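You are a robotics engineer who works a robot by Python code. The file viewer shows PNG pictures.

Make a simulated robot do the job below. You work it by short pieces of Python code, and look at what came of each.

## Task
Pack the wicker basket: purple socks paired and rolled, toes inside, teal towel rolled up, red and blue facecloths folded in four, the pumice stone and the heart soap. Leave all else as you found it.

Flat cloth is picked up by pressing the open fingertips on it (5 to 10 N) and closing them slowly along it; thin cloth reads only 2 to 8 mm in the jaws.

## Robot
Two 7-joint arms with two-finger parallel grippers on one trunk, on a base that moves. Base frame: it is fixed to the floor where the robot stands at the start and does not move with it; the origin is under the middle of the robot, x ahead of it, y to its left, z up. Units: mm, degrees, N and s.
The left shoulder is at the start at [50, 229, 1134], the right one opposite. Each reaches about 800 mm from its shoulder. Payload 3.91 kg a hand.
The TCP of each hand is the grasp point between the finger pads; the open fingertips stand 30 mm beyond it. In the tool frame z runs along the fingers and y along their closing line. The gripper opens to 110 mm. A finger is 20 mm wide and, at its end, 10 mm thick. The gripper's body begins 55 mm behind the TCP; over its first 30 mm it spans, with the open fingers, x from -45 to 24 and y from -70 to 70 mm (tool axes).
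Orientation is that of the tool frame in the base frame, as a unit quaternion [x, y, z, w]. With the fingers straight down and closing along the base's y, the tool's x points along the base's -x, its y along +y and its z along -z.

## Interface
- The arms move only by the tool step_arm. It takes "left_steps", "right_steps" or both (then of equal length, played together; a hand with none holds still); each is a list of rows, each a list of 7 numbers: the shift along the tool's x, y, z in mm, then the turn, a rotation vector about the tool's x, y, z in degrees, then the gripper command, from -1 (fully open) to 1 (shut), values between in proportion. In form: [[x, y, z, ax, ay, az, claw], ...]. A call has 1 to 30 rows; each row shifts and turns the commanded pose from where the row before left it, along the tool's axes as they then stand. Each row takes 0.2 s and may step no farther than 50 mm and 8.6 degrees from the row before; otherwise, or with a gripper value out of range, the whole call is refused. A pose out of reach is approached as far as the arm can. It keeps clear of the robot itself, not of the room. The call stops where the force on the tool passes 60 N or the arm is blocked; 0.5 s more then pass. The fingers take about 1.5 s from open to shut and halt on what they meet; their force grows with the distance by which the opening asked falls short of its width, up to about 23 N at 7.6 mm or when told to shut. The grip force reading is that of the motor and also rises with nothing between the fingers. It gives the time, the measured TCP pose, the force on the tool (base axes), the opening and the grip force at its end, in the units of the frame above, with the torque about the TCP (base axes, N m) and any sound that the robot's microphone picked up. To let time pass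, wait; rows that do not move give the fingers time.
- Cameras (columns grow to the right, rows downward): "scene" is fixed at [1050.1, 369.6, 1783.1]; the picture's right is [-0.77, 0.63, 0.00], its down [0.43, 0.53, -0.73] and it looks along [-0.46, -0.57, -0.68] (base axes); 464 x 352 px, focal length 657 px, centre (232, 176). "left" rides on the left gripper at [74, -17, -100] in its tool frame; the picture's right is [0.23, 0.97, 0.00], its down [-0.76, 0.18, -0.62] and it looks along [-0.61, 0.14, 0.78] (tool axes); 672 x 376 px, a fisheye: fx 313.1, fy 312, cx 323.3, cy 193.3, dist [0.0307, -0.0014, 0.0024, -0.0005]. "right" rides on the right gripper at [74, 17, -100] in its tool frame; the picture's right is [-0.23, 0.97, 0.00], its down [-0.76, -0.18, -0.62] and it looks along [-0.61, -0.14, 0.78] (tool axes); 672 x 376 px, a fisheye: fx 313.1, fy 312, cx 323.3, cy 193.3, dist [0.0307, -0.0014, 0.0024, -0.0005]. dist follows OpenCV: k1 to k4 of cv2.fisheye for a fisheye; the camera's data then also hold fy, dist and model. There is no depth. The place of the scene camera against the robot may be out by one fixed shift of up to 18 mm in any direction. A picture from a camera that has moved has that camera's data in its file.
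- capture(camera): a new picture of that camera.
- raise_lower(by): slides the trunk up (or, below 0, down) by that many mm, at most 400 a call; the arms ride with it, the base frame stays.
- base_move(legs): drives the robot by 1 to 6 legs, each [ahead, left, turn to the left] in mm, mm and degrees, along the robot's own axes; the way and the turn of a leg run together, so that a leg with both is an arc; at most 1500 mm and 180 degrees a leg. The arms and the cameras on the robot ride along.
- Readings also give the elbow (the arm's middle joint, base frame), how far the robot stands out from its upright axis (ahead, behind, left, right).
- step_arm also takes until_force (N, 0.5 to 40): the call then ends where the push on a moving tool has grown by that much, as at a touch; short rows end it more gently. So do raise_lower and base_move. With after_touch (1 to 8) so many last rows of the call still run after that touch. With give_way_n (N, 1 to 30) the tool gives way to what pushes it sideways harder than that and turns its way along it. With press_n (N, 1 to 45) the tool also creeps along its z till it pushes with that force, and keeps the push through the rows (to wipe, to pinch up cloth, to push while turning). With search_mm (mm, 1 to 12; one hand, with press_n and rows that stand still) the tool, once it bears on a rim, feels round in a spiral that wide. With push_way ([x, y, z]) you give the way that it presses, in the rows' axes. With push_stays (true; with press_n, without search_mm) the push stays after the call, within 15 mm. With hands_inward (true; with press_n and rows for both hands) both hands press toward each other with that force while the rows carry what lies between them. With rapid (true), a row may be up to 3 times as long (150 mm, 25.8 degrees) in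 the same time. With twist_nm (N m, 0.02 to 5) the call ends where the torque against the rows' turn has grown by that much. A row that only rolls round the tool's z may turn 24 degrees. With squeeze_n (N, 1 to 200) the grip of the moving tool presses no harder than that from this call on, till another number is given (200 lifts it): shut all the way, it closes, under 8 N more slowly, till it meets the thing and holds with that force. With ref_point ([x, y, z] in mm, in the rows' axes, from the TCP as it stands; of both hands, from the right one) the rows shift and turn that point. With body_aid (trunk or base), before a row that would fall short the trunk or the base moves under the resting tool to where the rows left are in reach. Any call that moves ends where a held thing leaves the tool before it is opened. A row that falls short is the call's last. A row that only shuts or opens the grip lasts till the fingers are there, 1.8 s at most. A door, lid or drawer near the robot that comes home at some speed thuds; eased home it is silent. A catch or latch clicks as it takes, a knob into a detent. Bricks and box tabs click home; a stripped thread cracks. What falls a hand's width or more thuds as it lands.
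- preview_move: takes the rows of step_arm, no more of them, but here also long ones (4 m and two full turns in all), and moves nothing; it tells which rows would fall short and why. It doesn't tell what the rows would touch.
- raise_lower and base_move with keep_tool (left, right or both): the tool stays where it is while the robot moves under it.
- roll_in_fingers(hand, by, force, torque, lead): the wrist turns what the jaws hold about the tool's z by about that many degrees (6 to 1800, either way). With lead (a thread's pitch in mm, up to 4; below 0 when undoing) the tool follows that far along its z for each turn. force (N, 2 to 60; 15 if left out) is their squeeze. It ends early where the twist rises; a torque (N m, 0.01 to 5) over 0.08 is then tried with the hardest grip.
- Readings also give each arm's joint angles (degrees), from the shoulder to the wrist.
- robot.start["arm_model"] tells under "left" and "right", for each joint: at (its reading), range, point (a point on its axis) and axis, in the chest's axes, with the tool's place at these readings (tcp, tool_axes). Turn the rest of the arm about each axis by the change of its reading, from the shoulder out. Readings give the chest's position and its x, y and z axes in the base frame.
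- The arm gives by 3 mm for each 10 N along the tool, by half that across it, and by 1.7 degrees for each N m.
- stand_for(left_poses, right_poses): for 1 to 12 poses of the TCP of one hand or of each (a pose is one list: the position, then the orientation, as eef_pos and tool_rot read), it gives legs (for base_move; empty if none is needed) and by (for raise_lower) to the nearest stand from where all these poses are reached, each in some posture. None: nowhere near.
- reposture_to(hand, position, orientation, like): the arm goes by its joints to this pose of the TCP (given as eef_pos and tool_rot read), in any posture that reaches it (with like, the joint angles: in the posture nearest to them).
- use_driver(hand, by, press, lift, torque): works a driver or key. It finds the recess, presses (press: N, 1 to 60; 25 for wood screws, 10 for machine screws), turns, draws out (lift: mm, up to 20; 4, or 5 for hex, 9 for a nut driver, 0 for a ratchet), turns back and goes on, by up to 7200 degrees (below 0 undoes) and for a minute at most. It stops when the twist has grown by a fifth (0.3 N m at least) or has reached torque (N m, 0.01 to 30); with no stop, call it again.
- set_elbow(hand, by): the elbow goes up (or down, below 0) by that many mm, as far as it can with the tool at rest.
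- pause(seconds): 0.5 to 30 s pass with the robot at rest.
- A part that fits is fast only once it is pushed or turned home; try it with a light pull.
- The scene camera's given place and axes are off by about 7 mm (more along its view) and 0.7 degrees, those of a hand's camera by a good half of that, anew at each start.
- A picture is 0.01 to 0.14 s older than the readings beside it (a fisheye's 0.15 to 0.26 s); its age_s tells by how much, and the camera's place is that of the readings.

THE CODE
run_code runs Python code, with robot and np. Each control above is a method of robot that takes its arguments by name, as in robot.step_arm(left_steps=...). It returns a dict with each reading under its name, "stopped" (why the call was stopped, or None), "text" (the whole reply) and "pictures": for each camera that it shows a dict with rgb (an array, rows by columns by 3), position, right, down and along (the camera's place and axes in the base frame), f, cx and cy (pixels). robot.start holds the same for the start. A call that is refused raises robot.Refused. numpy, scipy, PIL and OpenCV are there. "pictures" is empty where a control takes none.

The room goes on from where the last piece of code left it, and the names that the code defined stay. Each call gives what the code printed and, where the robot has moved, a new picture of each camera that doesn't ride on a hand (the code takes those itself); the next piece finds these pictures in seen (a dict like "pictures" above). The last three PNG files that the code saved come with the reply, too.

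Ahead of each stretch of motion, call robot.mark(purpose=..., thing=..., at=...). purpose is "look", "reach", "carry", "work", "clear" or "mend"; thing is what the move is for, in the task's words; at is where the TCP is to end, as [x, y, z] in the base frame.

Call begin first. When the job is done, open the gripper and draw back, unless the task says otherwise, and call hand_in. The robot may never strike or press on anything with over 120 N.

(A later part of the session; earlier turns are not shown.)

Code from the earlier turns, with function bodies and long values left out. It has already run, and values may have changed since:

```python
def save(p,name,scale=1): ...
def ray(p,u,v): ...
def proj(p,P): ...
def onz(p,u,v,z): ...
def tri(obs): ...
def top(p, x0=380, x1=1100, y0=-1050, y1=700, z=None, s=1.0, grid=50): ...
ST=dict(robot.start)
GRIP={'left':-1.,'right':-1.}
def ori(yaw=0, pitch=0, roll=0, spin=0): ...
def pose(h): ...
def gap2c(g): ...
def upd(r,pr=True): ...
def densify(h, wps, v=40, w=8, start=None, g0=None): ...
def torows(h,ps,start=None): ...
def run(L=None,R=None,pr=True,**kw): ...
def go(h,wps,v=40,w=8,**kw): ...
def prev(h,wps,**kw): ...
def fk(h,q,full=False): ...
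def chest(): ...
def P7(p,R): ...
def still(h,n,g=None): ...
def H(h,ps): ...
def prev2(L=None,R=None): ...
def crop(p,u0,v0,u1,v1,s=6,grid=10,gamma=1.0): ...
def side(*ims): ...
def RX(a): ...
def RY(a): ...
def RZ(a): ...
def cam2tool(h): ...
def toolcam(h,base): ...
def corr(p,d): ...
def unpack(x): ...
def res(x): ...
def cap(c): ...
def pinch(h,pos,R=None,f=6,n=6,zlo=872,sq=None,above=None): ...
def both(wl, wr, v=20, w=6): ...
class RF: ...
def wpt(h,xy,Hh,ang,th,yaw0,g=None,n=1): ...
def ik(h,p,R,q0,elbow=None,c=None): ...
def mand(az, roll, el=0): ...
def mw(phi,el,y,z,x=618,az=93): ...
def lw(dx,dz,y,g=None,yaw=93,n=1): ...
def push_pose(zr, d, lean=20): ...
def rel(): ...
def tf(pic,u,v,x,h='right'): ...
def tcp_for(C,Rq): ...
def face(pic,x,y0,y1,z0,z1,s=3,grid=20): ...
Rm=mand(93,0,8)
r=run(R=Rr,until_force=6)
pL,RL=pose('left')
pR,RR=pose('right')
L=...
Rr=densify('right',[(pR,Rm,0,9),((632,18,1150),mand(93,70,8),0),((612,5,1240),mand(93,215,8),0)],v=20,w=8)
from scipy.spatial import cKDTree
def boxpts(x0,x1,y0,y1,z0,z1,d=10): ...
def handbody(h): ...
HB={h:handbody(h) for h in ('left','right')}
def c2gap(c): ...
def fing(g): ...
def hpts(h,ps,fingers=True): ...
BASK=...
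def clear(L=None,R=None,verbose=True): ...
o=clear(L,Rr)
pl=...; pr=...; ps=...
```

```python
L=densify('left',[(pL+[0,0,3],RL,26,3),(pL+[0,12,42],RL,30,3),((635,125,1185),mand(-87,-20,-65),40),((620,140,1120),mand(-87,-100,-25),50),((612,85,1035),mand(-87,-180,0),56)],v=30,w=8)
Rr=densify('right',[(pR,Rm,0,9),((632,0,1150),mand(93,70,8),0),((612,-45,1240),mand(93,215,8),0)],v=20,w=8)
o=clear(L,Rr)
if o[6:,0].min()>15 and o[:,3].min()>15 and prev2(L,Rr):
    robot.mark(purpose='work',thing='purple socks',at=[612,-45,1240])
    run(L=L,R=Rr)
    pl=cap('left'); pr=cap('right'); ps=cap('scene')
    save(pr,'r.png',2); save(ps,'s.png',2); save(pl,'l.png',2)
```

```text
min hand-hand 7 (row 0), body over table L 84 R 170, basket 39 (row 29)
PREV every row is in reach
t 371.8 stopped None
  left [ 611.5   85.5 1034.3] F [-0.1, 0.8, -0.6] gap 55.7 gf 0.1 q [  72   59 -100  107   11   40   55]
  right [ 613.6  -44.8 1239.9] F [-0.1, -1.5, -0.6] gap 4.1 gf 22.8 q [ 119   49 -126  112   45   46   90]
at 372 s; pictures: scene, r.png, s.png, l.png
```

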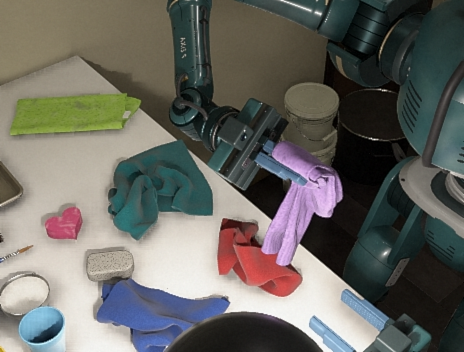

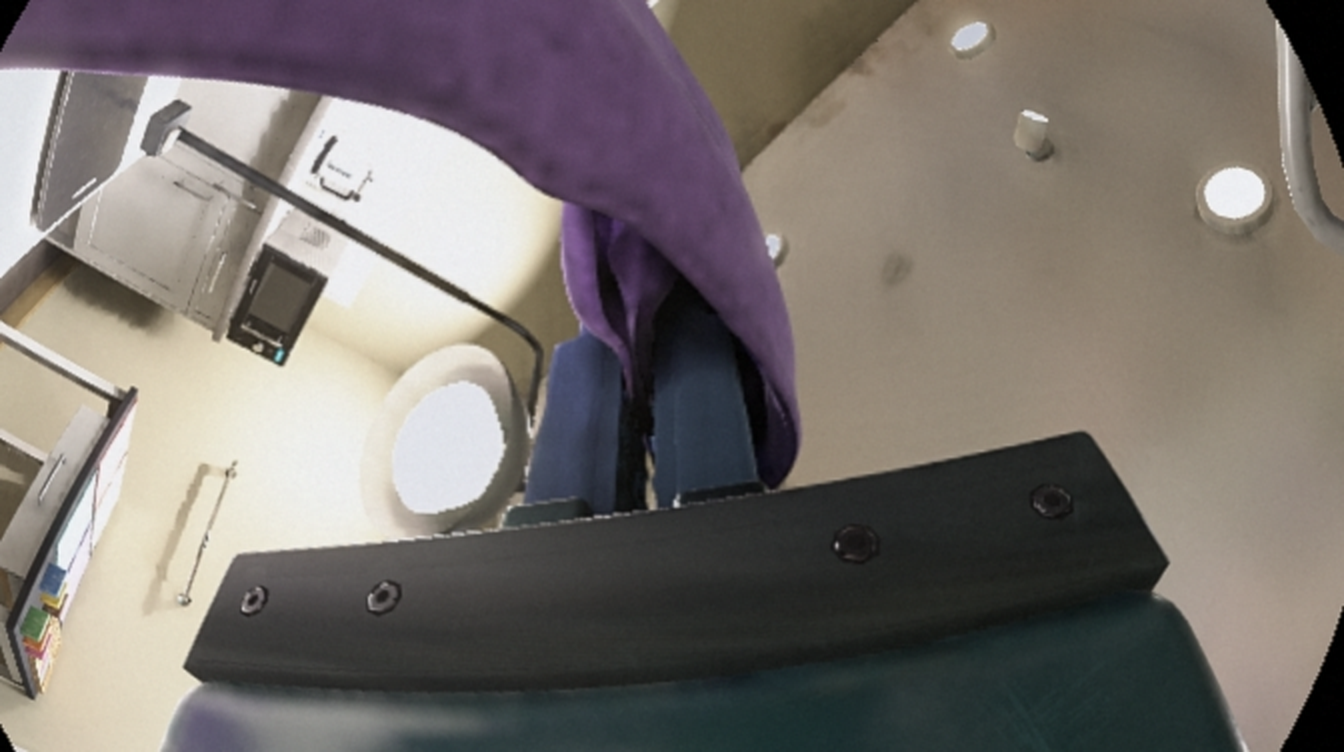

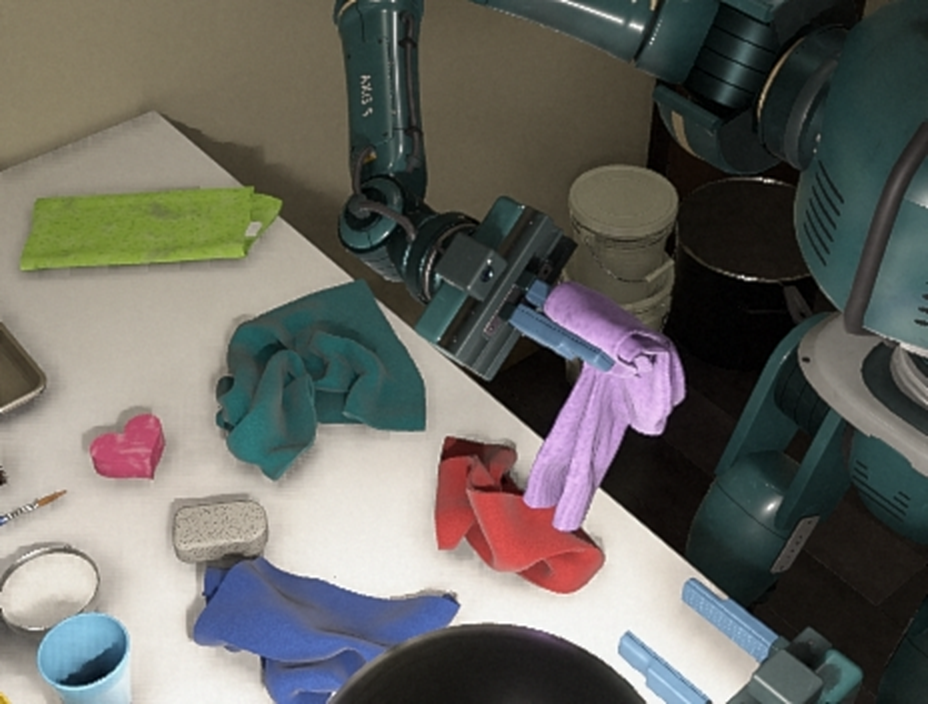

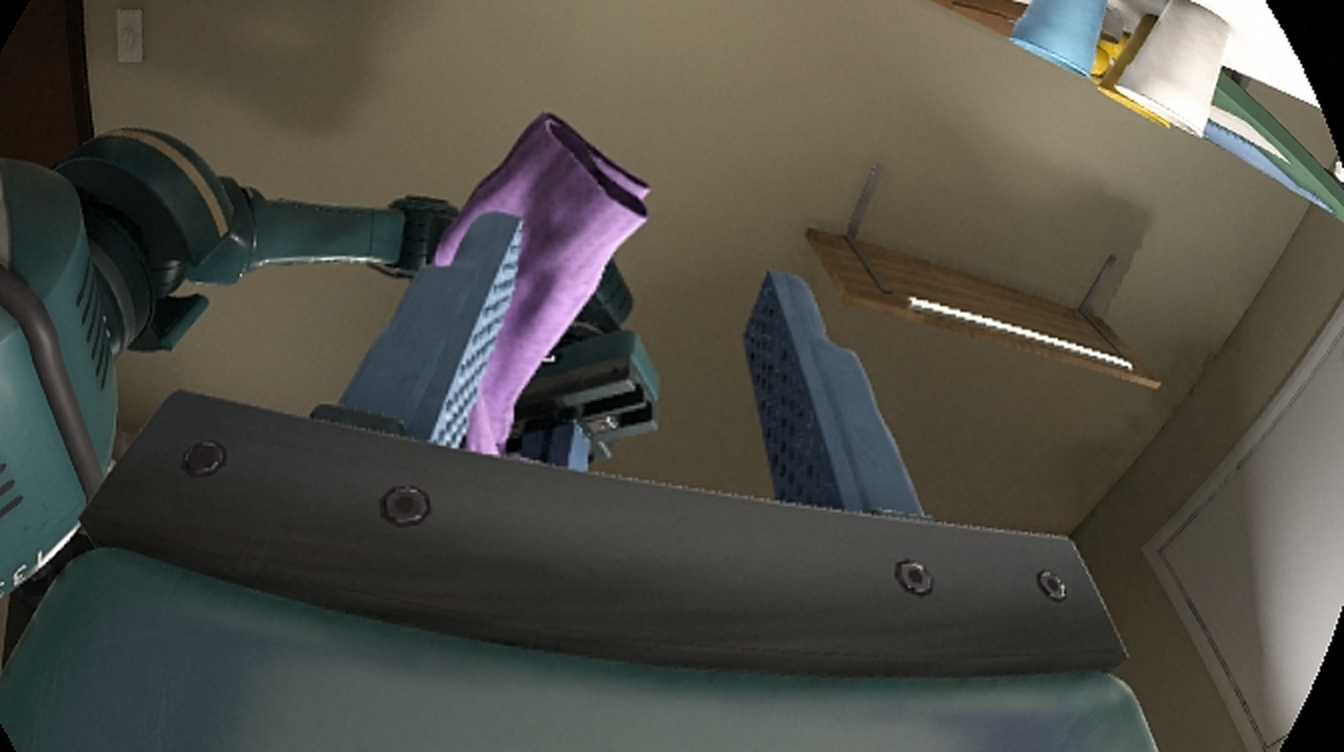

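```python
side(crop(ps,240,125,350,275,6,10),crop(pl,210,40,350,240,4,10,0.8)).save('a.png')
face(ps,600,-140,60,1000,1300).save('b.png')
for a in ((262,251),(277,260),(290,263),(276,255)):
    for b in ((272,57),(322,105),(324,95)):
        t=tri([(ps,*a),(pl,*b)])
        if t[1][0]<8: print(a,b,t)
```

```text
(262, 251) (322, 105) (array([ 631. ,  -71.1, 1065.4]), [5.5, 5.5])
(262, 251) (324, 95) (array([ 629.3,  -75. , 1058.4]), [3.5, 3.5])
(277, 260) (322, 105) (array([ 625.2,  -48.7, 1058. ]), [2.1, 2.1])
(277, 260) (324, 95) (array([ 623.6,  -52.1, 1051.5]), [0.2, 0.2])
(290, 263) (322, 105) (array([ 618.8,  -33.7, 1054.6]), [3.1, 3.1])
(290, 263) (324, 95) (array([ 617.2,  -36.7, 1048.5]), [4.9, 4.9])
(276, 255) (322, 105) (array([ 624.2,  -54.1, 1061.2]), [0.2, 0.2])
(276, 255) (324, 95) (array([ 622.5,  -57.6, 1054.6]), [1.8, 1.8])
at 372 s; pictures: a.png, b.png
```

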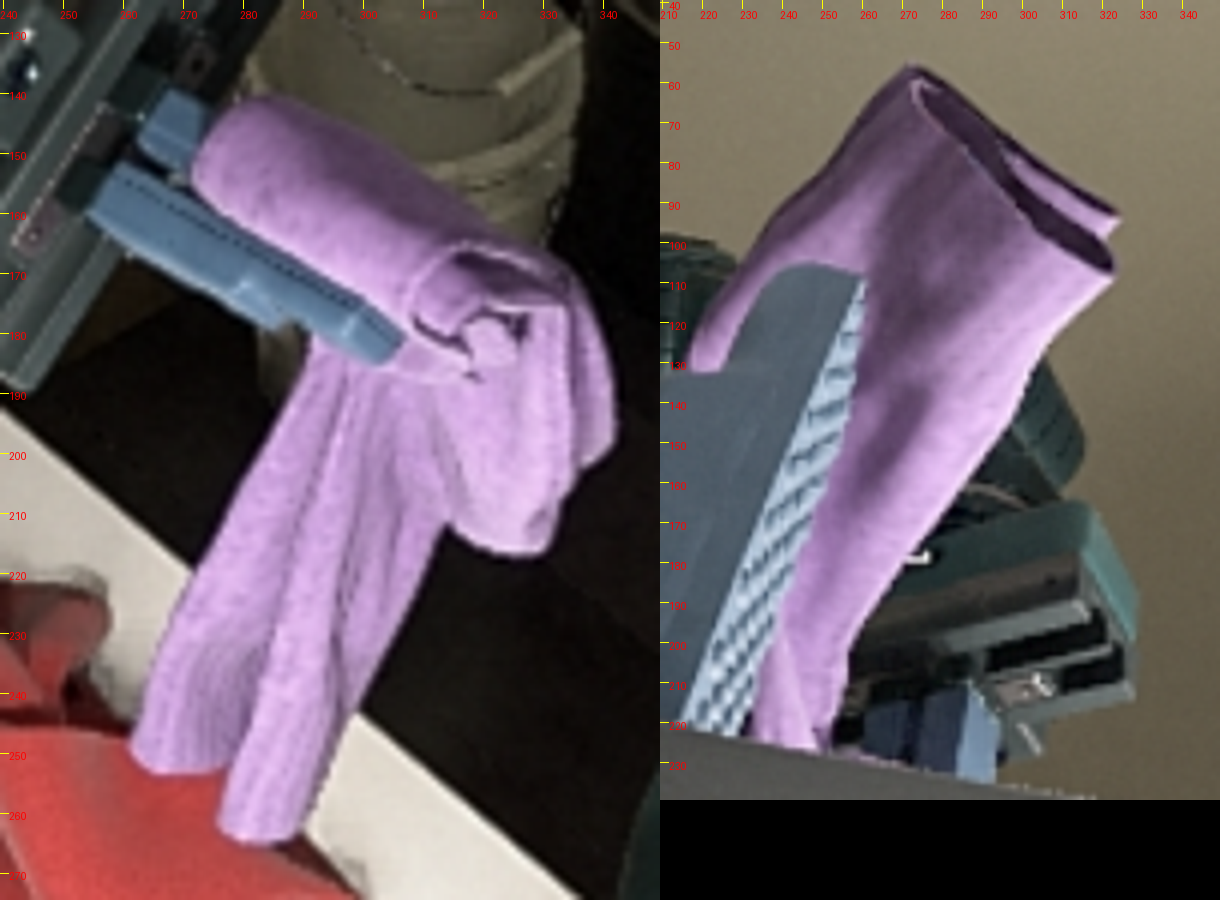

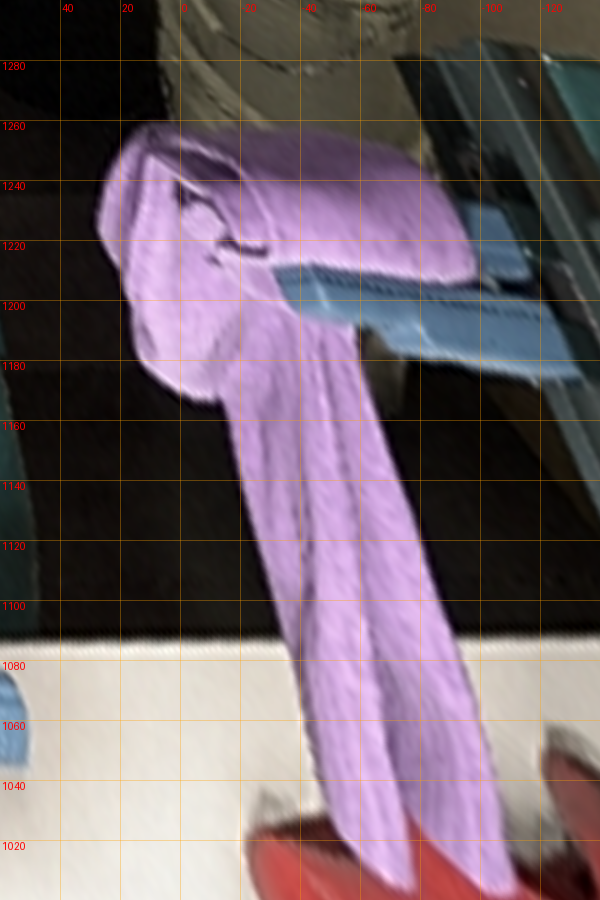

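```python
for z in (1045,1055,1065):
    P=onz(pl,272,57,z);Q=onz(pl,322,105,z);Q2=onz(pl,324,94,z);print(z,P.round(),proj(ps,P).round(),Q.round(),proj(ps,Q).round(),Q2.round(),proj(ps,Q2).round(),np.linalg.norm(P-Q).round())
for z in (1030,1020,1010):
    P=onz(pl,272,57,z);print(z,P.round(),proj(ps,P).round())
```

```text
1045 [ 574. -110. 1045.] [275. 224.] [ 619.  -14. 1045.] [297. 277.] [ 621.  -36. 1045.] [286. 269.] 106.0
1055 [ 572. -146. 1055.] [261. 206.] [ 622.  -39. 1055.] [284. 263.] [ 625.  -64. 1055.] [271. 254.] 119.0
1065 [ 569. -183. 1065.] [247. 188.] [ 625.  -63. 1065.] [271. 250.] [ 628.  -91. 1065.] [257. 240.] 132.0
1030 [ 578.  -55. 1030.] [298. 253.]
1020 [ 581.  -18. 1020.] [313. 273.]
1010 [ 583.   19. 1010.] [330. 294.]
at 372 s; pictures: none, as the robot has not moved
```

```python
L=densify('left',[((588,15,1072),mand(-50,-180,0),66,8)],v=20,w=5)
Rr=densify('right',[((660,-45,1240),mand(68,215,8),0,8)],v=20,w=5)
o=clear(L,Rr)
robot.mark(purpose='reach',thing='purple socks',at=[640,-54,1072])
if o[:,0].min()>15 and prev2(L,Rr):
    run(L=L+[L[-1]]*3,R=Rr)
    pl=cap('left'); pr=cap('right'); ps=cap('scene')
    side(crop(ps,210,125,350,300,5,10),crop(pl,210,20,430,240,3,10,0.8)).save('a.png'); save(pl,'l.png',2)
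```

```text
min hand-hand 79 (row 7), body over table L 88 R 279, basket 54 (row 0)
PREV every row is in reach
t 374.2 stopped None
  left [ 587.7   15.1 1072.3] F [-0.1, 0.8, -0.7] gap 66.7 gf 0.1 q [ 14  37 -43 136  12 -27  26]
  right [ 659.4  -45.  1239.2] F [0.0, -2.0, -0.5] gap 4.1 gf 23.1 q [ 105   55 -107  119   74   17   56]
at 374 s; pictures: scene, a.png, l.png
```

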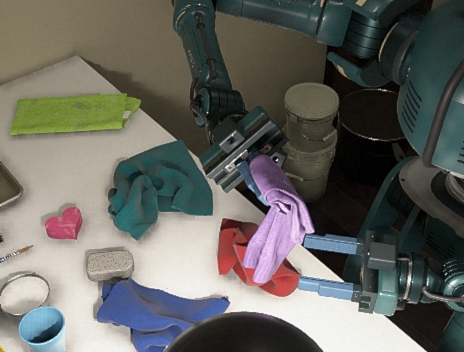

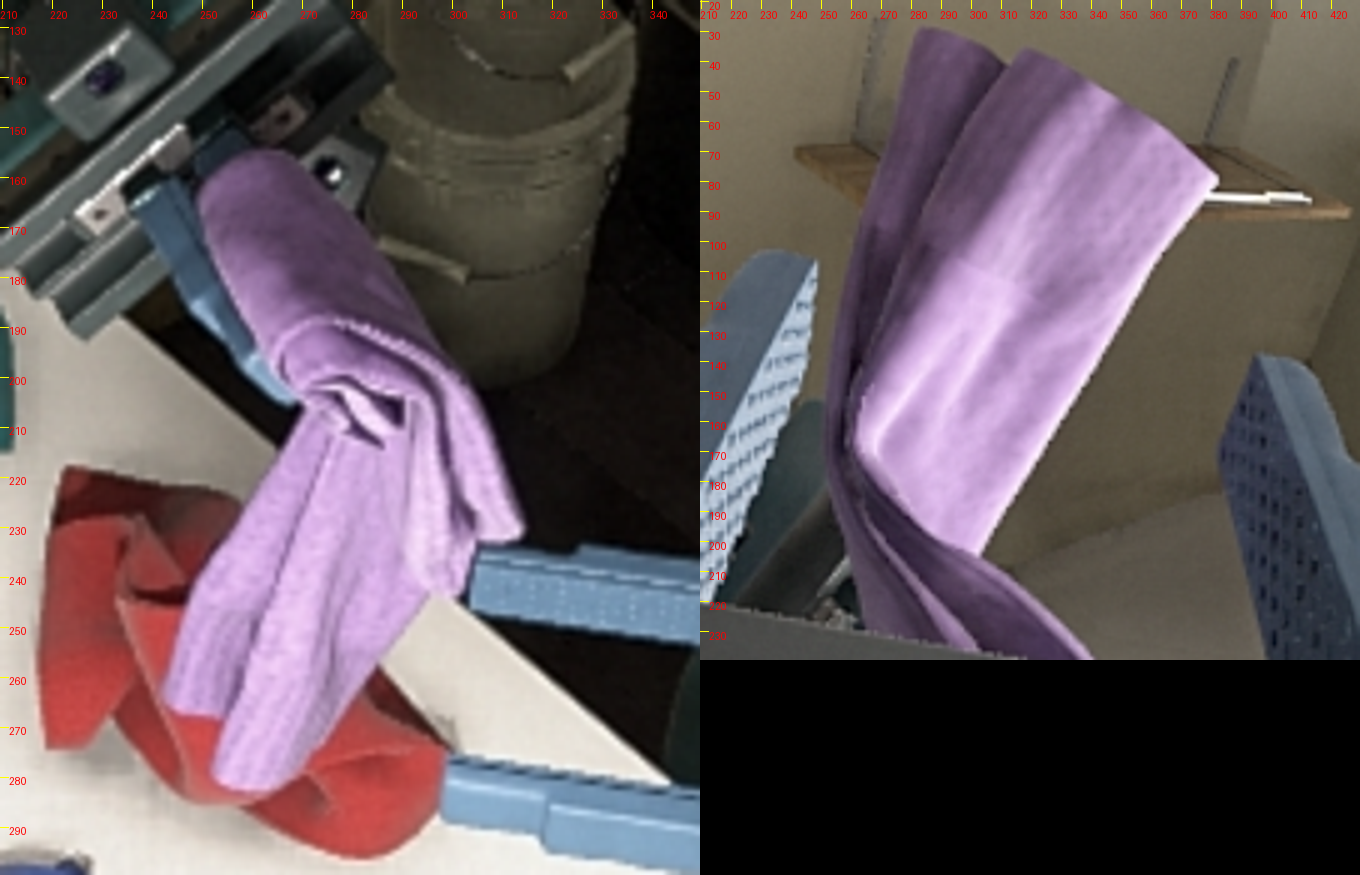

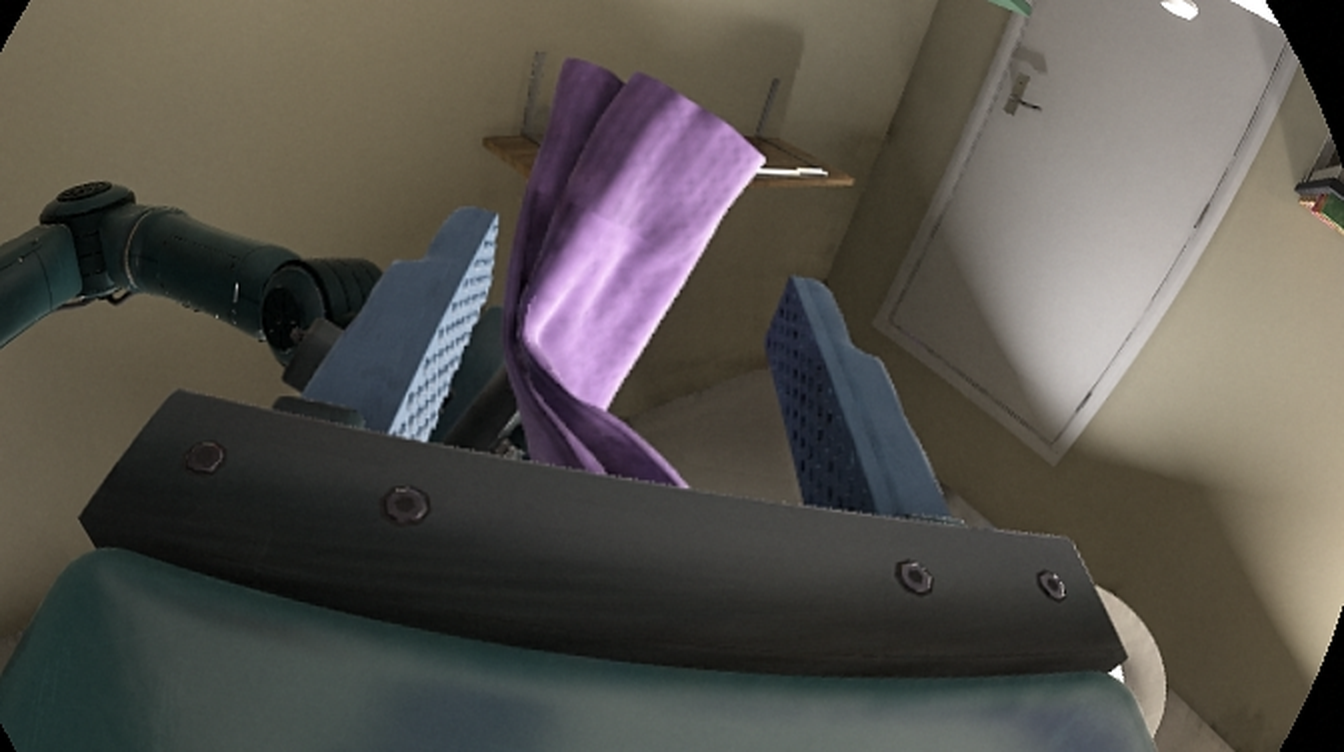

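```python
print(tri([(ps,252,279),(pl,382,80)]))
for a in ((266,281),(270,272),(275,268),(280,262),(268,278)):
    print(a,tri([(ps,*a),(pl,316,37)]),tri([(ps,*a),(pl,283,29)]))
print(tri([(ps,242,264),(pl,382,80)]))
pL,RL=pose('left')
for z in (1030,1040,1050,1060):
    print(z,[ (onz(pl,*b,z).round(),proj(ps,onz(pl,*b,z)).round()) for b in ((316,37),(283,29),(382,80))])
```

```text
(array([ 680.3,  -42.4, 1058.9]), [2.9, 2.9])
(266, 281) (array([ 639.9,  -53.3, 1030.3]), [9.9, 9.9]) (array([ 629. ,  -60.7, 1024.8]), [17.1, 17.1])
(270, 272) (array([ 633.5,  -54.4, 1034.1]), [2.9, 2.9]) (array([ 623. ,  -62.2, 1028.6]), [10.0, 10.0])
(275, 268) (array([ 627.5,  -51.7, 1035.3]), [0.8, 0.8]) (array([ 617.3,  -59.4, 1030.1]), [6.0, 6.0])
(280, 262) (array([ 621. ,  -50. , 1037.6]), [5.9, 5.9]) (array([ 611.2,  -57.9, 1032.6]), [0.7, 0.7])
(268, 278) (array([ 637.1,  -53. , 1031.5]), [7.4, 7.4]) (array([ 626.3,  -60.5, 1026. ]), [14.6, 14.6])
(array([ 687.8,  -56.8, 1069. ]), [12.3, 12.3])
1030 [(array([ 611.,  -31., 1030.]), array([293., 274.])), (array([ 601.,  -44., 1030.]), array([292., 265.])), (array([ 599.,   21., 1030.]), array([324., 292.]))]
1040 [(array([ 646.,  -73., 1040.]), array([255., 264.])), (array([ 633.,  -91., 1040.]), array([254., 252.])), (array([ 630.,   -2., 1040.]), array([298., 289.]))]
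1050 [(array([ 681., -116., 1050.]), array([218., 254.])), (array([ 664., -138., 1050.]), array([218., 240.])), (array([ 660.,  -25., 1050.]), array([271., 285.]))]
1060 [(array([ 717., -158., 1060.]), array([181., 245.])), (array([ 696., -186., 1060.]), array([181., 227.])), (array([ 691.,  -47., 1060.]), array([244., 282.]))]
at 374 s; pictures: none, as the robot has not moved
```

```python
Rl=mand(-50,-180,0)
L=densify('left',[((600,4,1074),Rl,90,3),((641,-43,1075),Rl,90),((641,-43,1075),Rl,20,7),((641,-43,1075),Rl,0,2)],v=16,w=5)
if prev2(L):
    run(L=L); 
    if ST['left_grip_force']<15: run(L=still('left',1,0))
    pl=cap('left'); pr=cap('right'); ps=cap('scene')
    side(crop(ps,210,125,350,300,5,10),crop(pl,210,20,430,240,3,10,0.8)).save('a.png'); save(pr,'r.png',2)
```

```text
PREV every row is in reach
t 394.9 stopped None
  left [ 640.9  -43.9 1075.1] F [0.1, 0.6, -0.7] gap 5.1 gf 13.8 q [ 25  24 -48 123  13 -30  24]
  right [ 660.   -45.2 1239.3] F [-0.1, -2.1, -0.4] gap 4.1 gf 22.9 q [ 105   55 -107  119   74   17   56]
t 395.2 stopped None
  left [ 640.9  -43.9 1075.1] F [0.1, 0.7, -0.7] gap 5.1 gf 14.3 q [ 25  24 -48 123  13 -30  24]
  right [ 660.   -45.2 1239.3] F [-0.1, -2.1, -0.5] gap 4.1 gf 23.0 q [ 105   55 -107  119   74   17   56]
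at 395 s; pictures: scene, a.png, r.png
```

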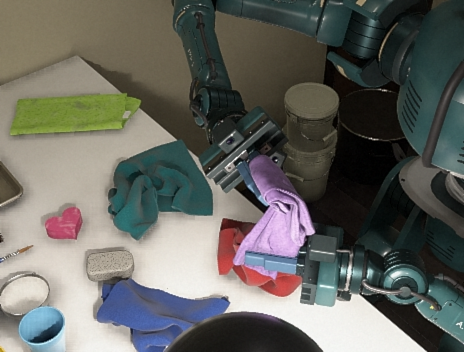

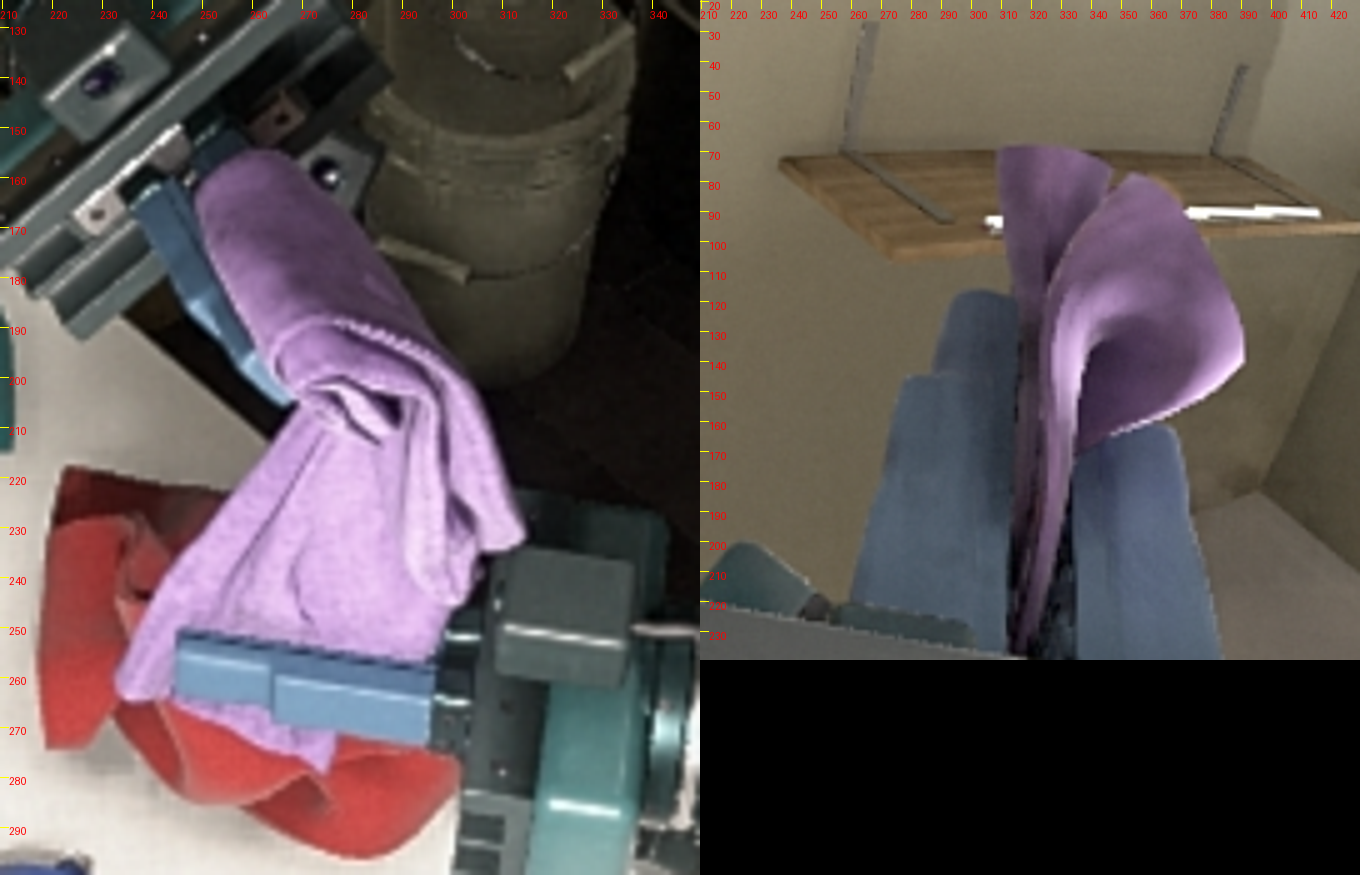

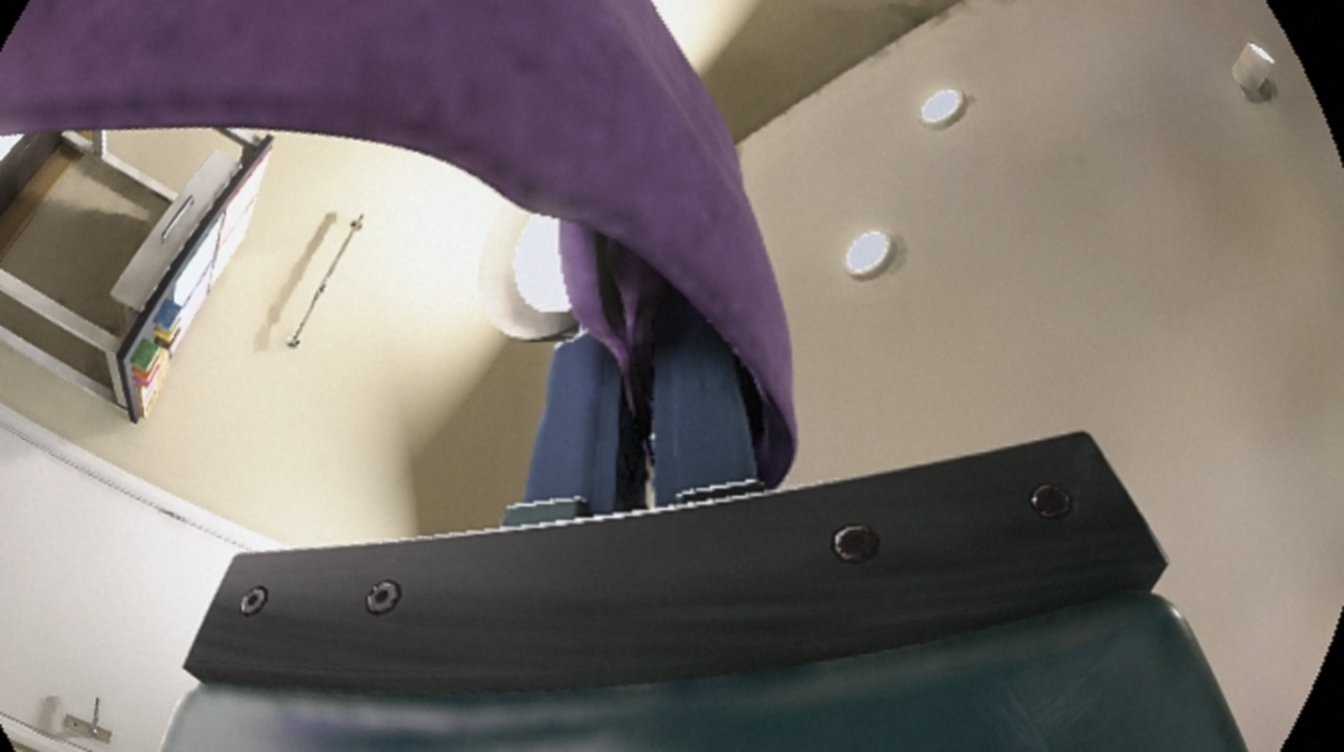

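```python
def orb(phi,l0=157):
    a=np.radians(phi);rho=20 if phi<150 else 20+6*min(1,(phi-150)/40)
    used=20*min(a,np.radians(160))+26*max(0,a-np.radians(160));l=l0-used
    n=np.array([-np.cos(a),0,-np.sin(a)]);t=np.array([np.sin(a),0,-np.cos(a)])
    return rho*n+l*t
def orbit(phis,Ms,azR,azL,l0=157,dy=40):
    wl=[];wr=[]
    for ph,M,aR,aL in zip(phis,Ms,azR,azL):
        M=np.array(M,float);wr.append((M,mand(aR,215,4),0));wl.append((M+orb(ph,l0)+[-2,dy,-6],mand(aL,min(-180+ph,25),0),0))
    return both(wl,wr,v=18,w=8)
pR,RR=pose('right');pL,RL=pose('left')
L0_,R0_=both([((632,-12,1078),mand(-76,-178,0),0)],[((648,-45,1234),mand(84,215,6),0)],v=18,w=6)
ST_=dict(ST)
wl=[((632,-12,1078),mand(-76,-178,0),0)];wr=[((648,-45,1234),mand(84,215,6),0)]
for ph,M in ((20,(635,-45,1222)),(45,(620,-45,1200)),(70,(608,-45,1178)),(95,(602,-45,1158)),(120,(600,-45,1140))):
    M=np.array(M,float);wr.append((M,mand(90,215,4),0));wl.append((M+orb(ph)+[-2,40,-6],mand(-90,-180+ph,0),0))
L,Rr=both(wl,wr,v=18,w=8);o=clear(L,Rr)
robot.mark(purpose='work',thing='purple socks',at=list(L[-1][0].round()))
if o[:,0].min()>15 and prev2(L,Rr):
    run(L=L,R=Rr)
    pl=cap('left'); pr=cap('right'); ps=cap('scene')
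    crop(ps,200,150,400,340,5,10).save('a.png'); save(pr,'r.png',2); save(pl,'l.png',2)
```

```text
min hand-hand 65 (row 19), body over table L 110 R 189, basket 97 (row 6)
PREV every row is in reach
t 400.4 stopped None
  left [ 707.5   -4.4 1174.6] F [-1.1, 0.5, -1.7] gap 5.1 gf 14.5 q [ 84  39 -88  90  -3  38 -32]
  right [ 600.2  -44.6 1140.6] F [0.9, -1.2, -0.1] gap 4.1 gf 22.8 q [ 105   52 -124  115   40   40   79]
at 401 s; pictures: scene, a.png, r.png, l.png
```

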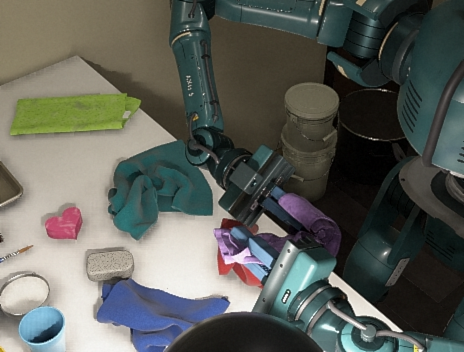

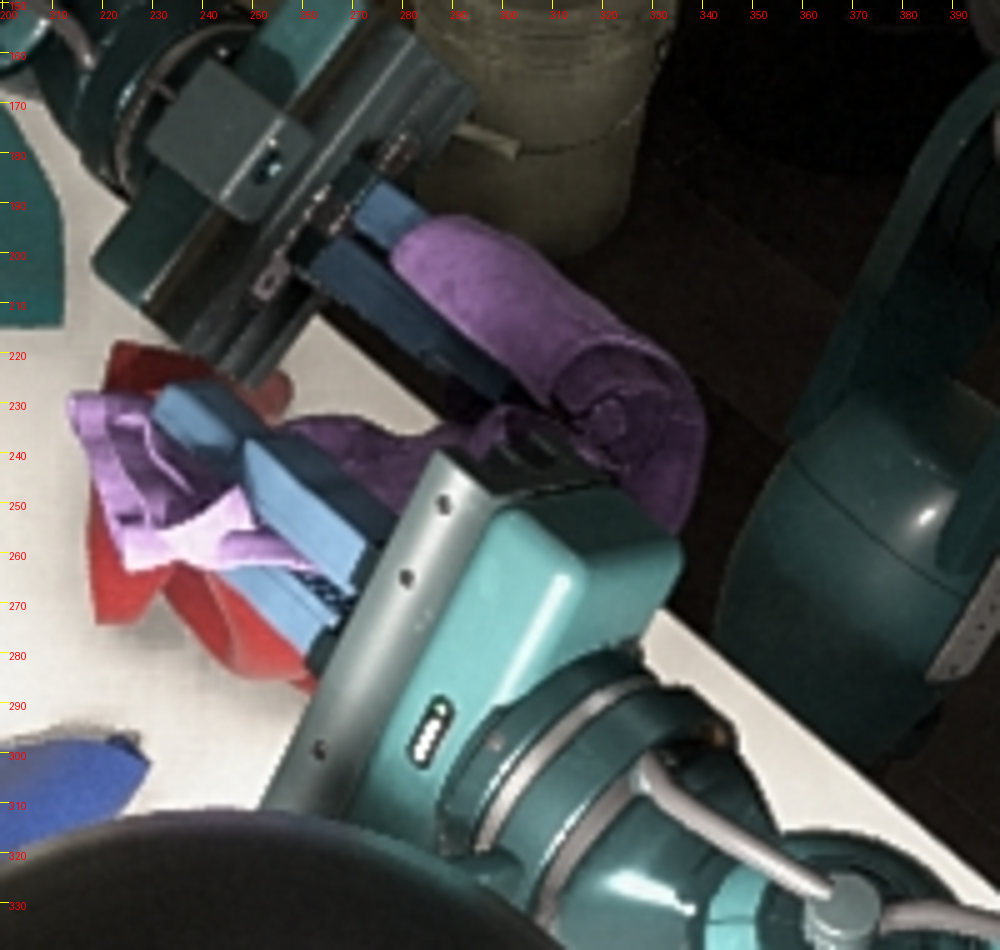

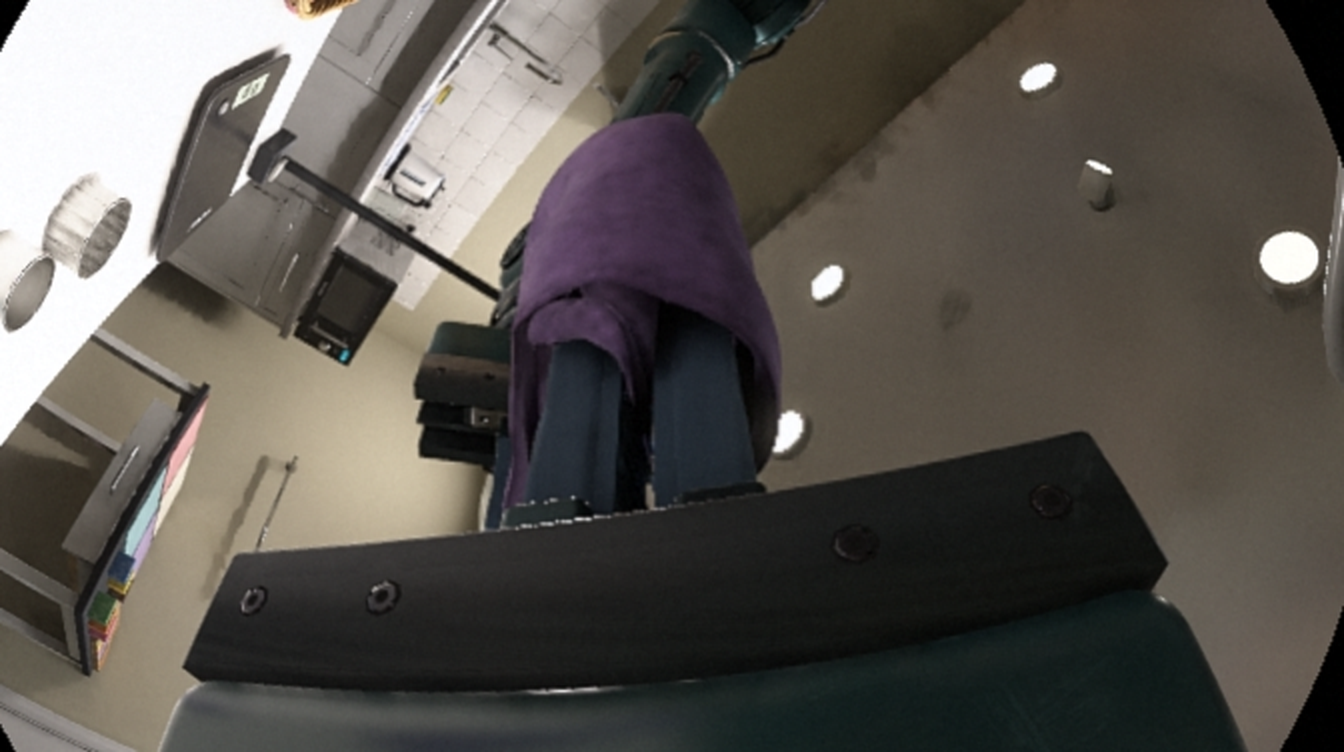

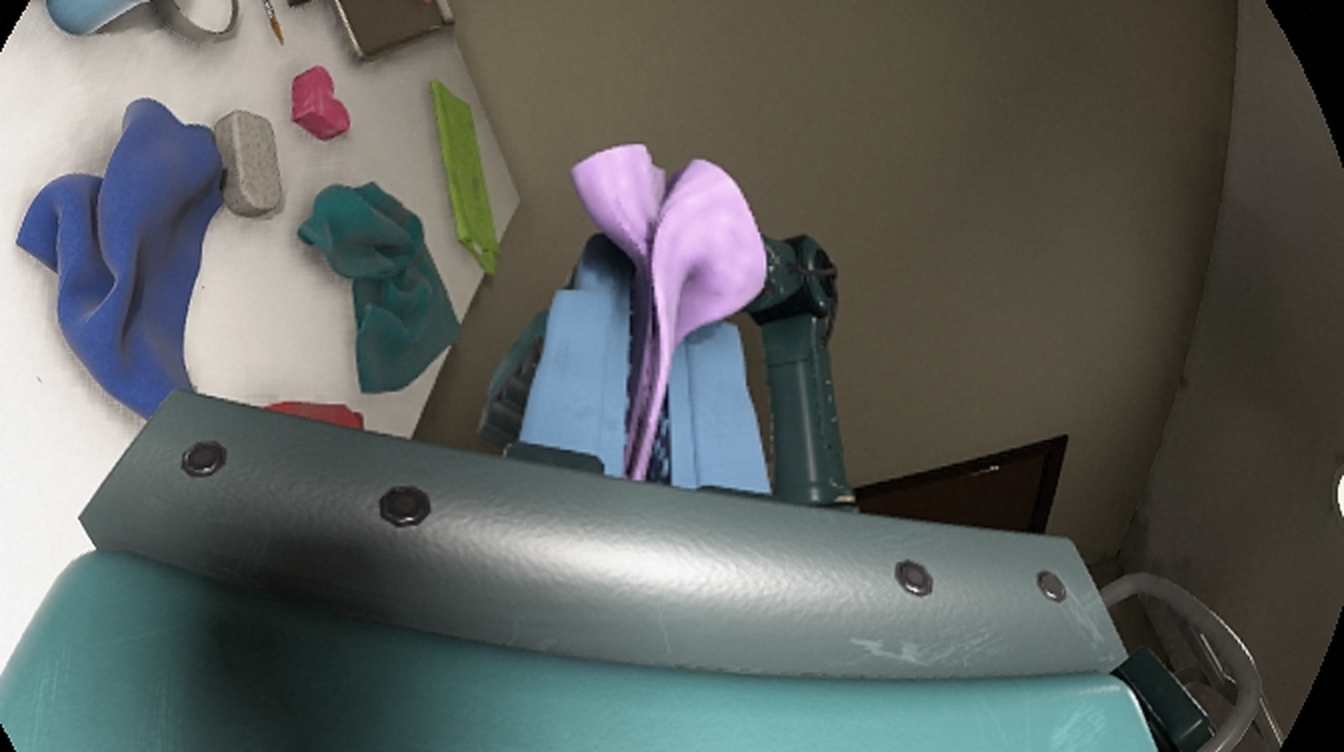

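```python
wl=[];wr=[]
for ph,M,dy in ((145,(604,-45,1126),36),(170,(610,-45,1116),33),(195,(616,-45,1112),32),(220,(620,-45,1110),32),(245,(622,-45,1110),32)):
    M=np.array(M,float);wr.append((M,mand(90,215,4),0));wl.append((M+orb(ph,156)+[-2,dy,-6],mand(-90,min(-180+ph,30),0),0))
L,Rr=both(wl,wr,v=14,w=8);o=clear(L,Rr)
robot.mark(purpose='work',thing='purple socks',at=list(L[-1][0].round()))
if o[:,0].min()>15 and prev2(L,Rr):
    run(L=L,R=Rr)
    pl=cap('left'); pr=cap('right'); ps=cap('scene')
    crop(ps,200,150,400,340,5,10).save('a.png'); save(pr,'r.png',2); save(pl,'l.png',2)
```

```text
min hand-hand 37 (row 16), body over table L 229 R 159, basket 178 (row 16)
PREV every row is in reach
t 404.4 stopped None
  left [ 576.1  -12.3 1153.2] F [0.6, 0.9, -1.0] gap 5.1 gf 14.5 q [ 63  48 -70 120 -35  24 -99]
  right [ 621.8  -45.9 1109.4] F [-1.0, -2.0, -0.5] gap 4.1 gf 23.3 q [ 100   48 -124  108   38   44   78]
at 404 s; pictures: scene, a.png, r.png, l.png
```

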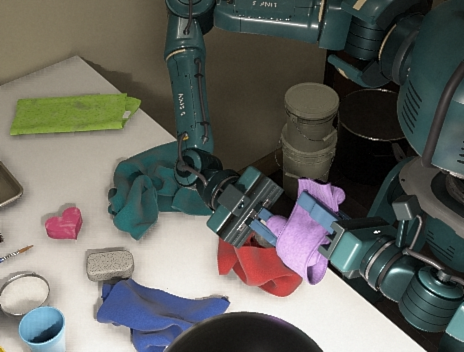

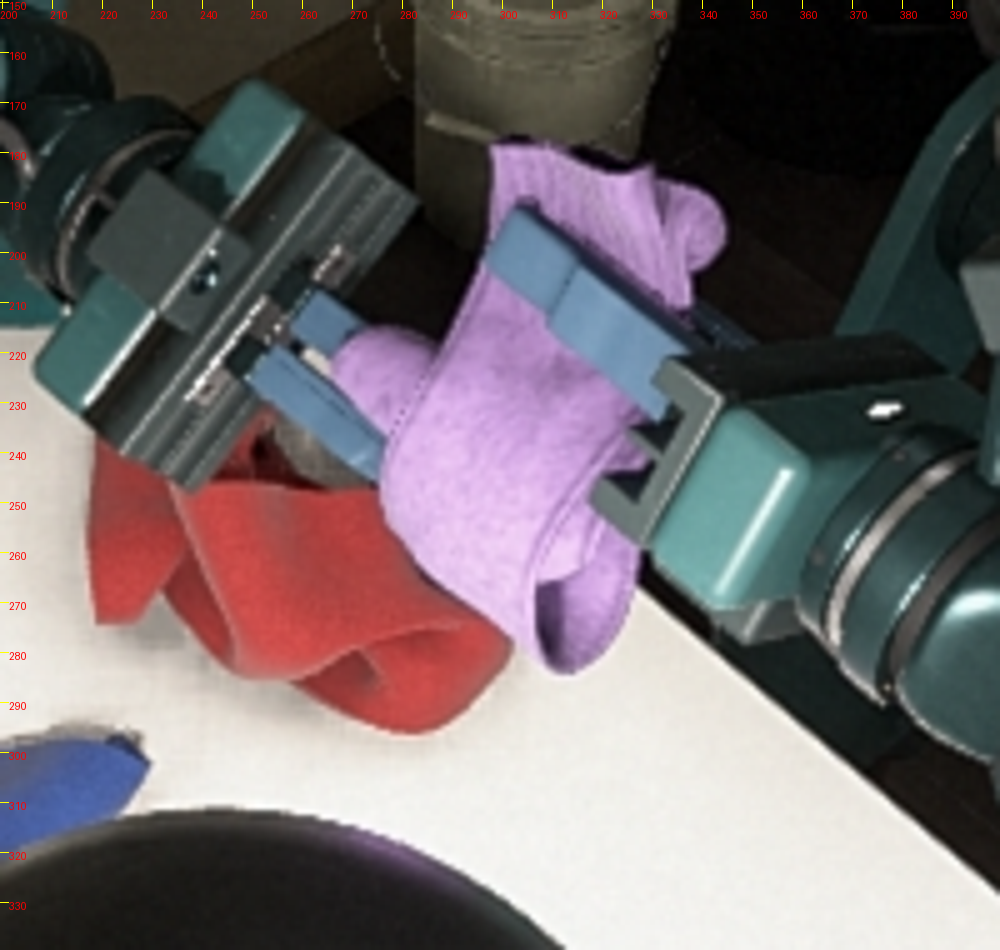

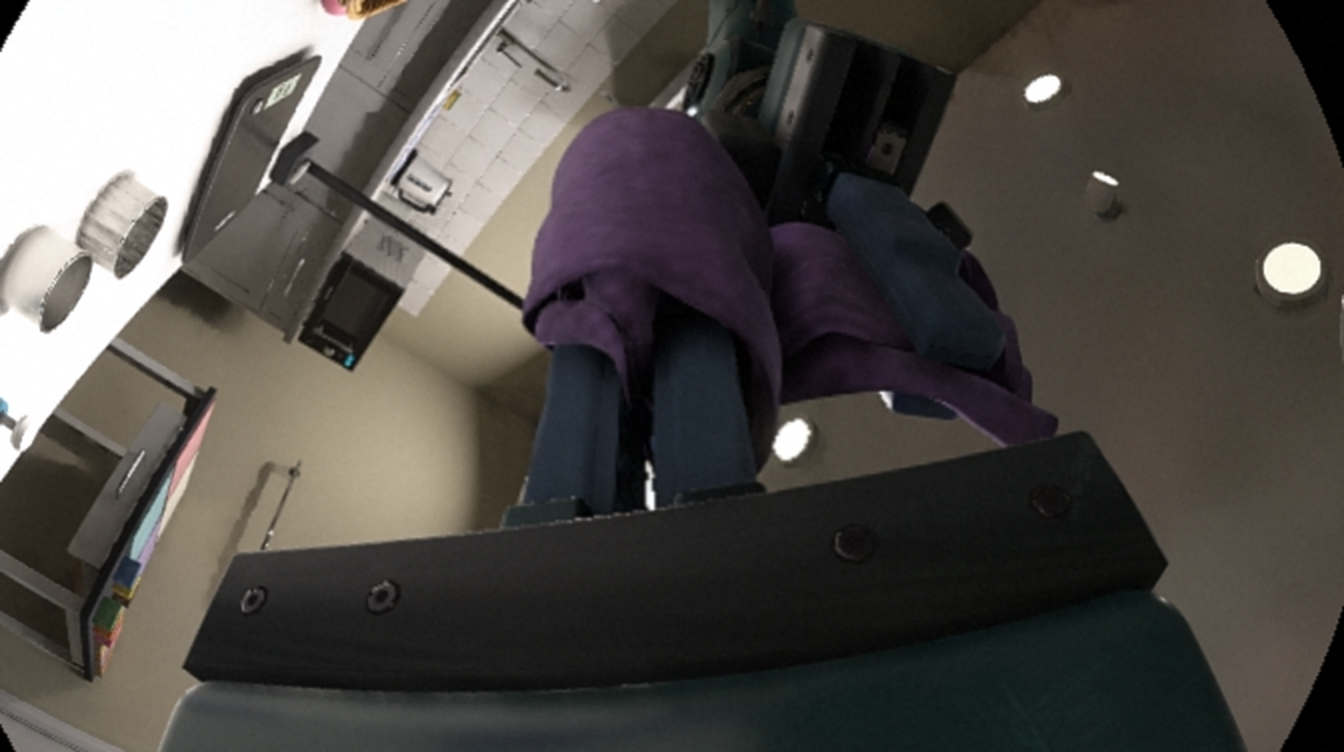

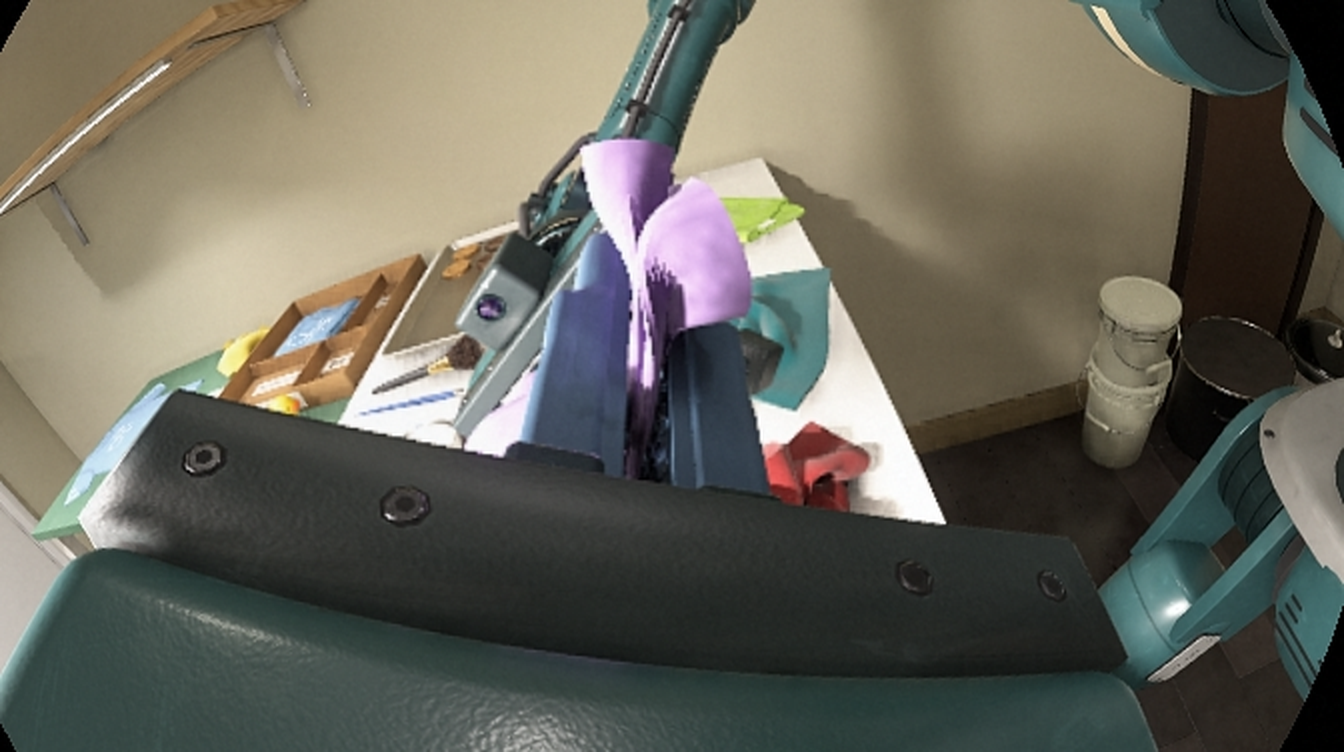

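```python
M=np.array([622,-45,1110.])
wl=[(M+orb(ph,156)+[-2,32,-6],mand(-90,ro,0),0) for ph,ro in ((268,60),(290,86))]
P=wl[-1][0];Rw=wl[-1][1]
wl+=[(P+[0,0,0],Rw,18,2),(P+[-36,2,-22],Rw,20),(P+[-48,50,-14],mand(-90,72,-12),30),((575,50,1185),mand(-90,30,-55),60),((616,9,1192),ori(90),88)]
L=densify('left',wl,v=18,w=8);o=clear(L,None)
robot.mark(purpose='work',thing='purple socks',at=[616,9,1192])
if o[:,0].min()>12 and prev2(L):
    run(L=L)
    pl=cap('left'); pr=cap('right'); ps=cap('scene')
    crop(ps,200,150,400,340,5,10).save('a.png'); save(pr,'r.png',2); save(pl,'l.png',2)
```

```text
min hand-hand 19 (row 9), body over table L 168 R 159, basket 121 (row 12)
PREV every row is in reach
t 415.8 stopped None
  left [ 615.3    9.4 1191.6] F [0.4, 0.1, -0.4] gap 88.3 gf 0.0 q [118  16 -94  90 -63  94 -15]
  right [ 621.9  -45.9 1109.4] F [-0.1, -1.5, -0.4] gap 4.1 gf 23.2 q [ 100   48 -124  108   38   44   78]
at 416 s; pictures: scene, a.png, r.png, l.png
```

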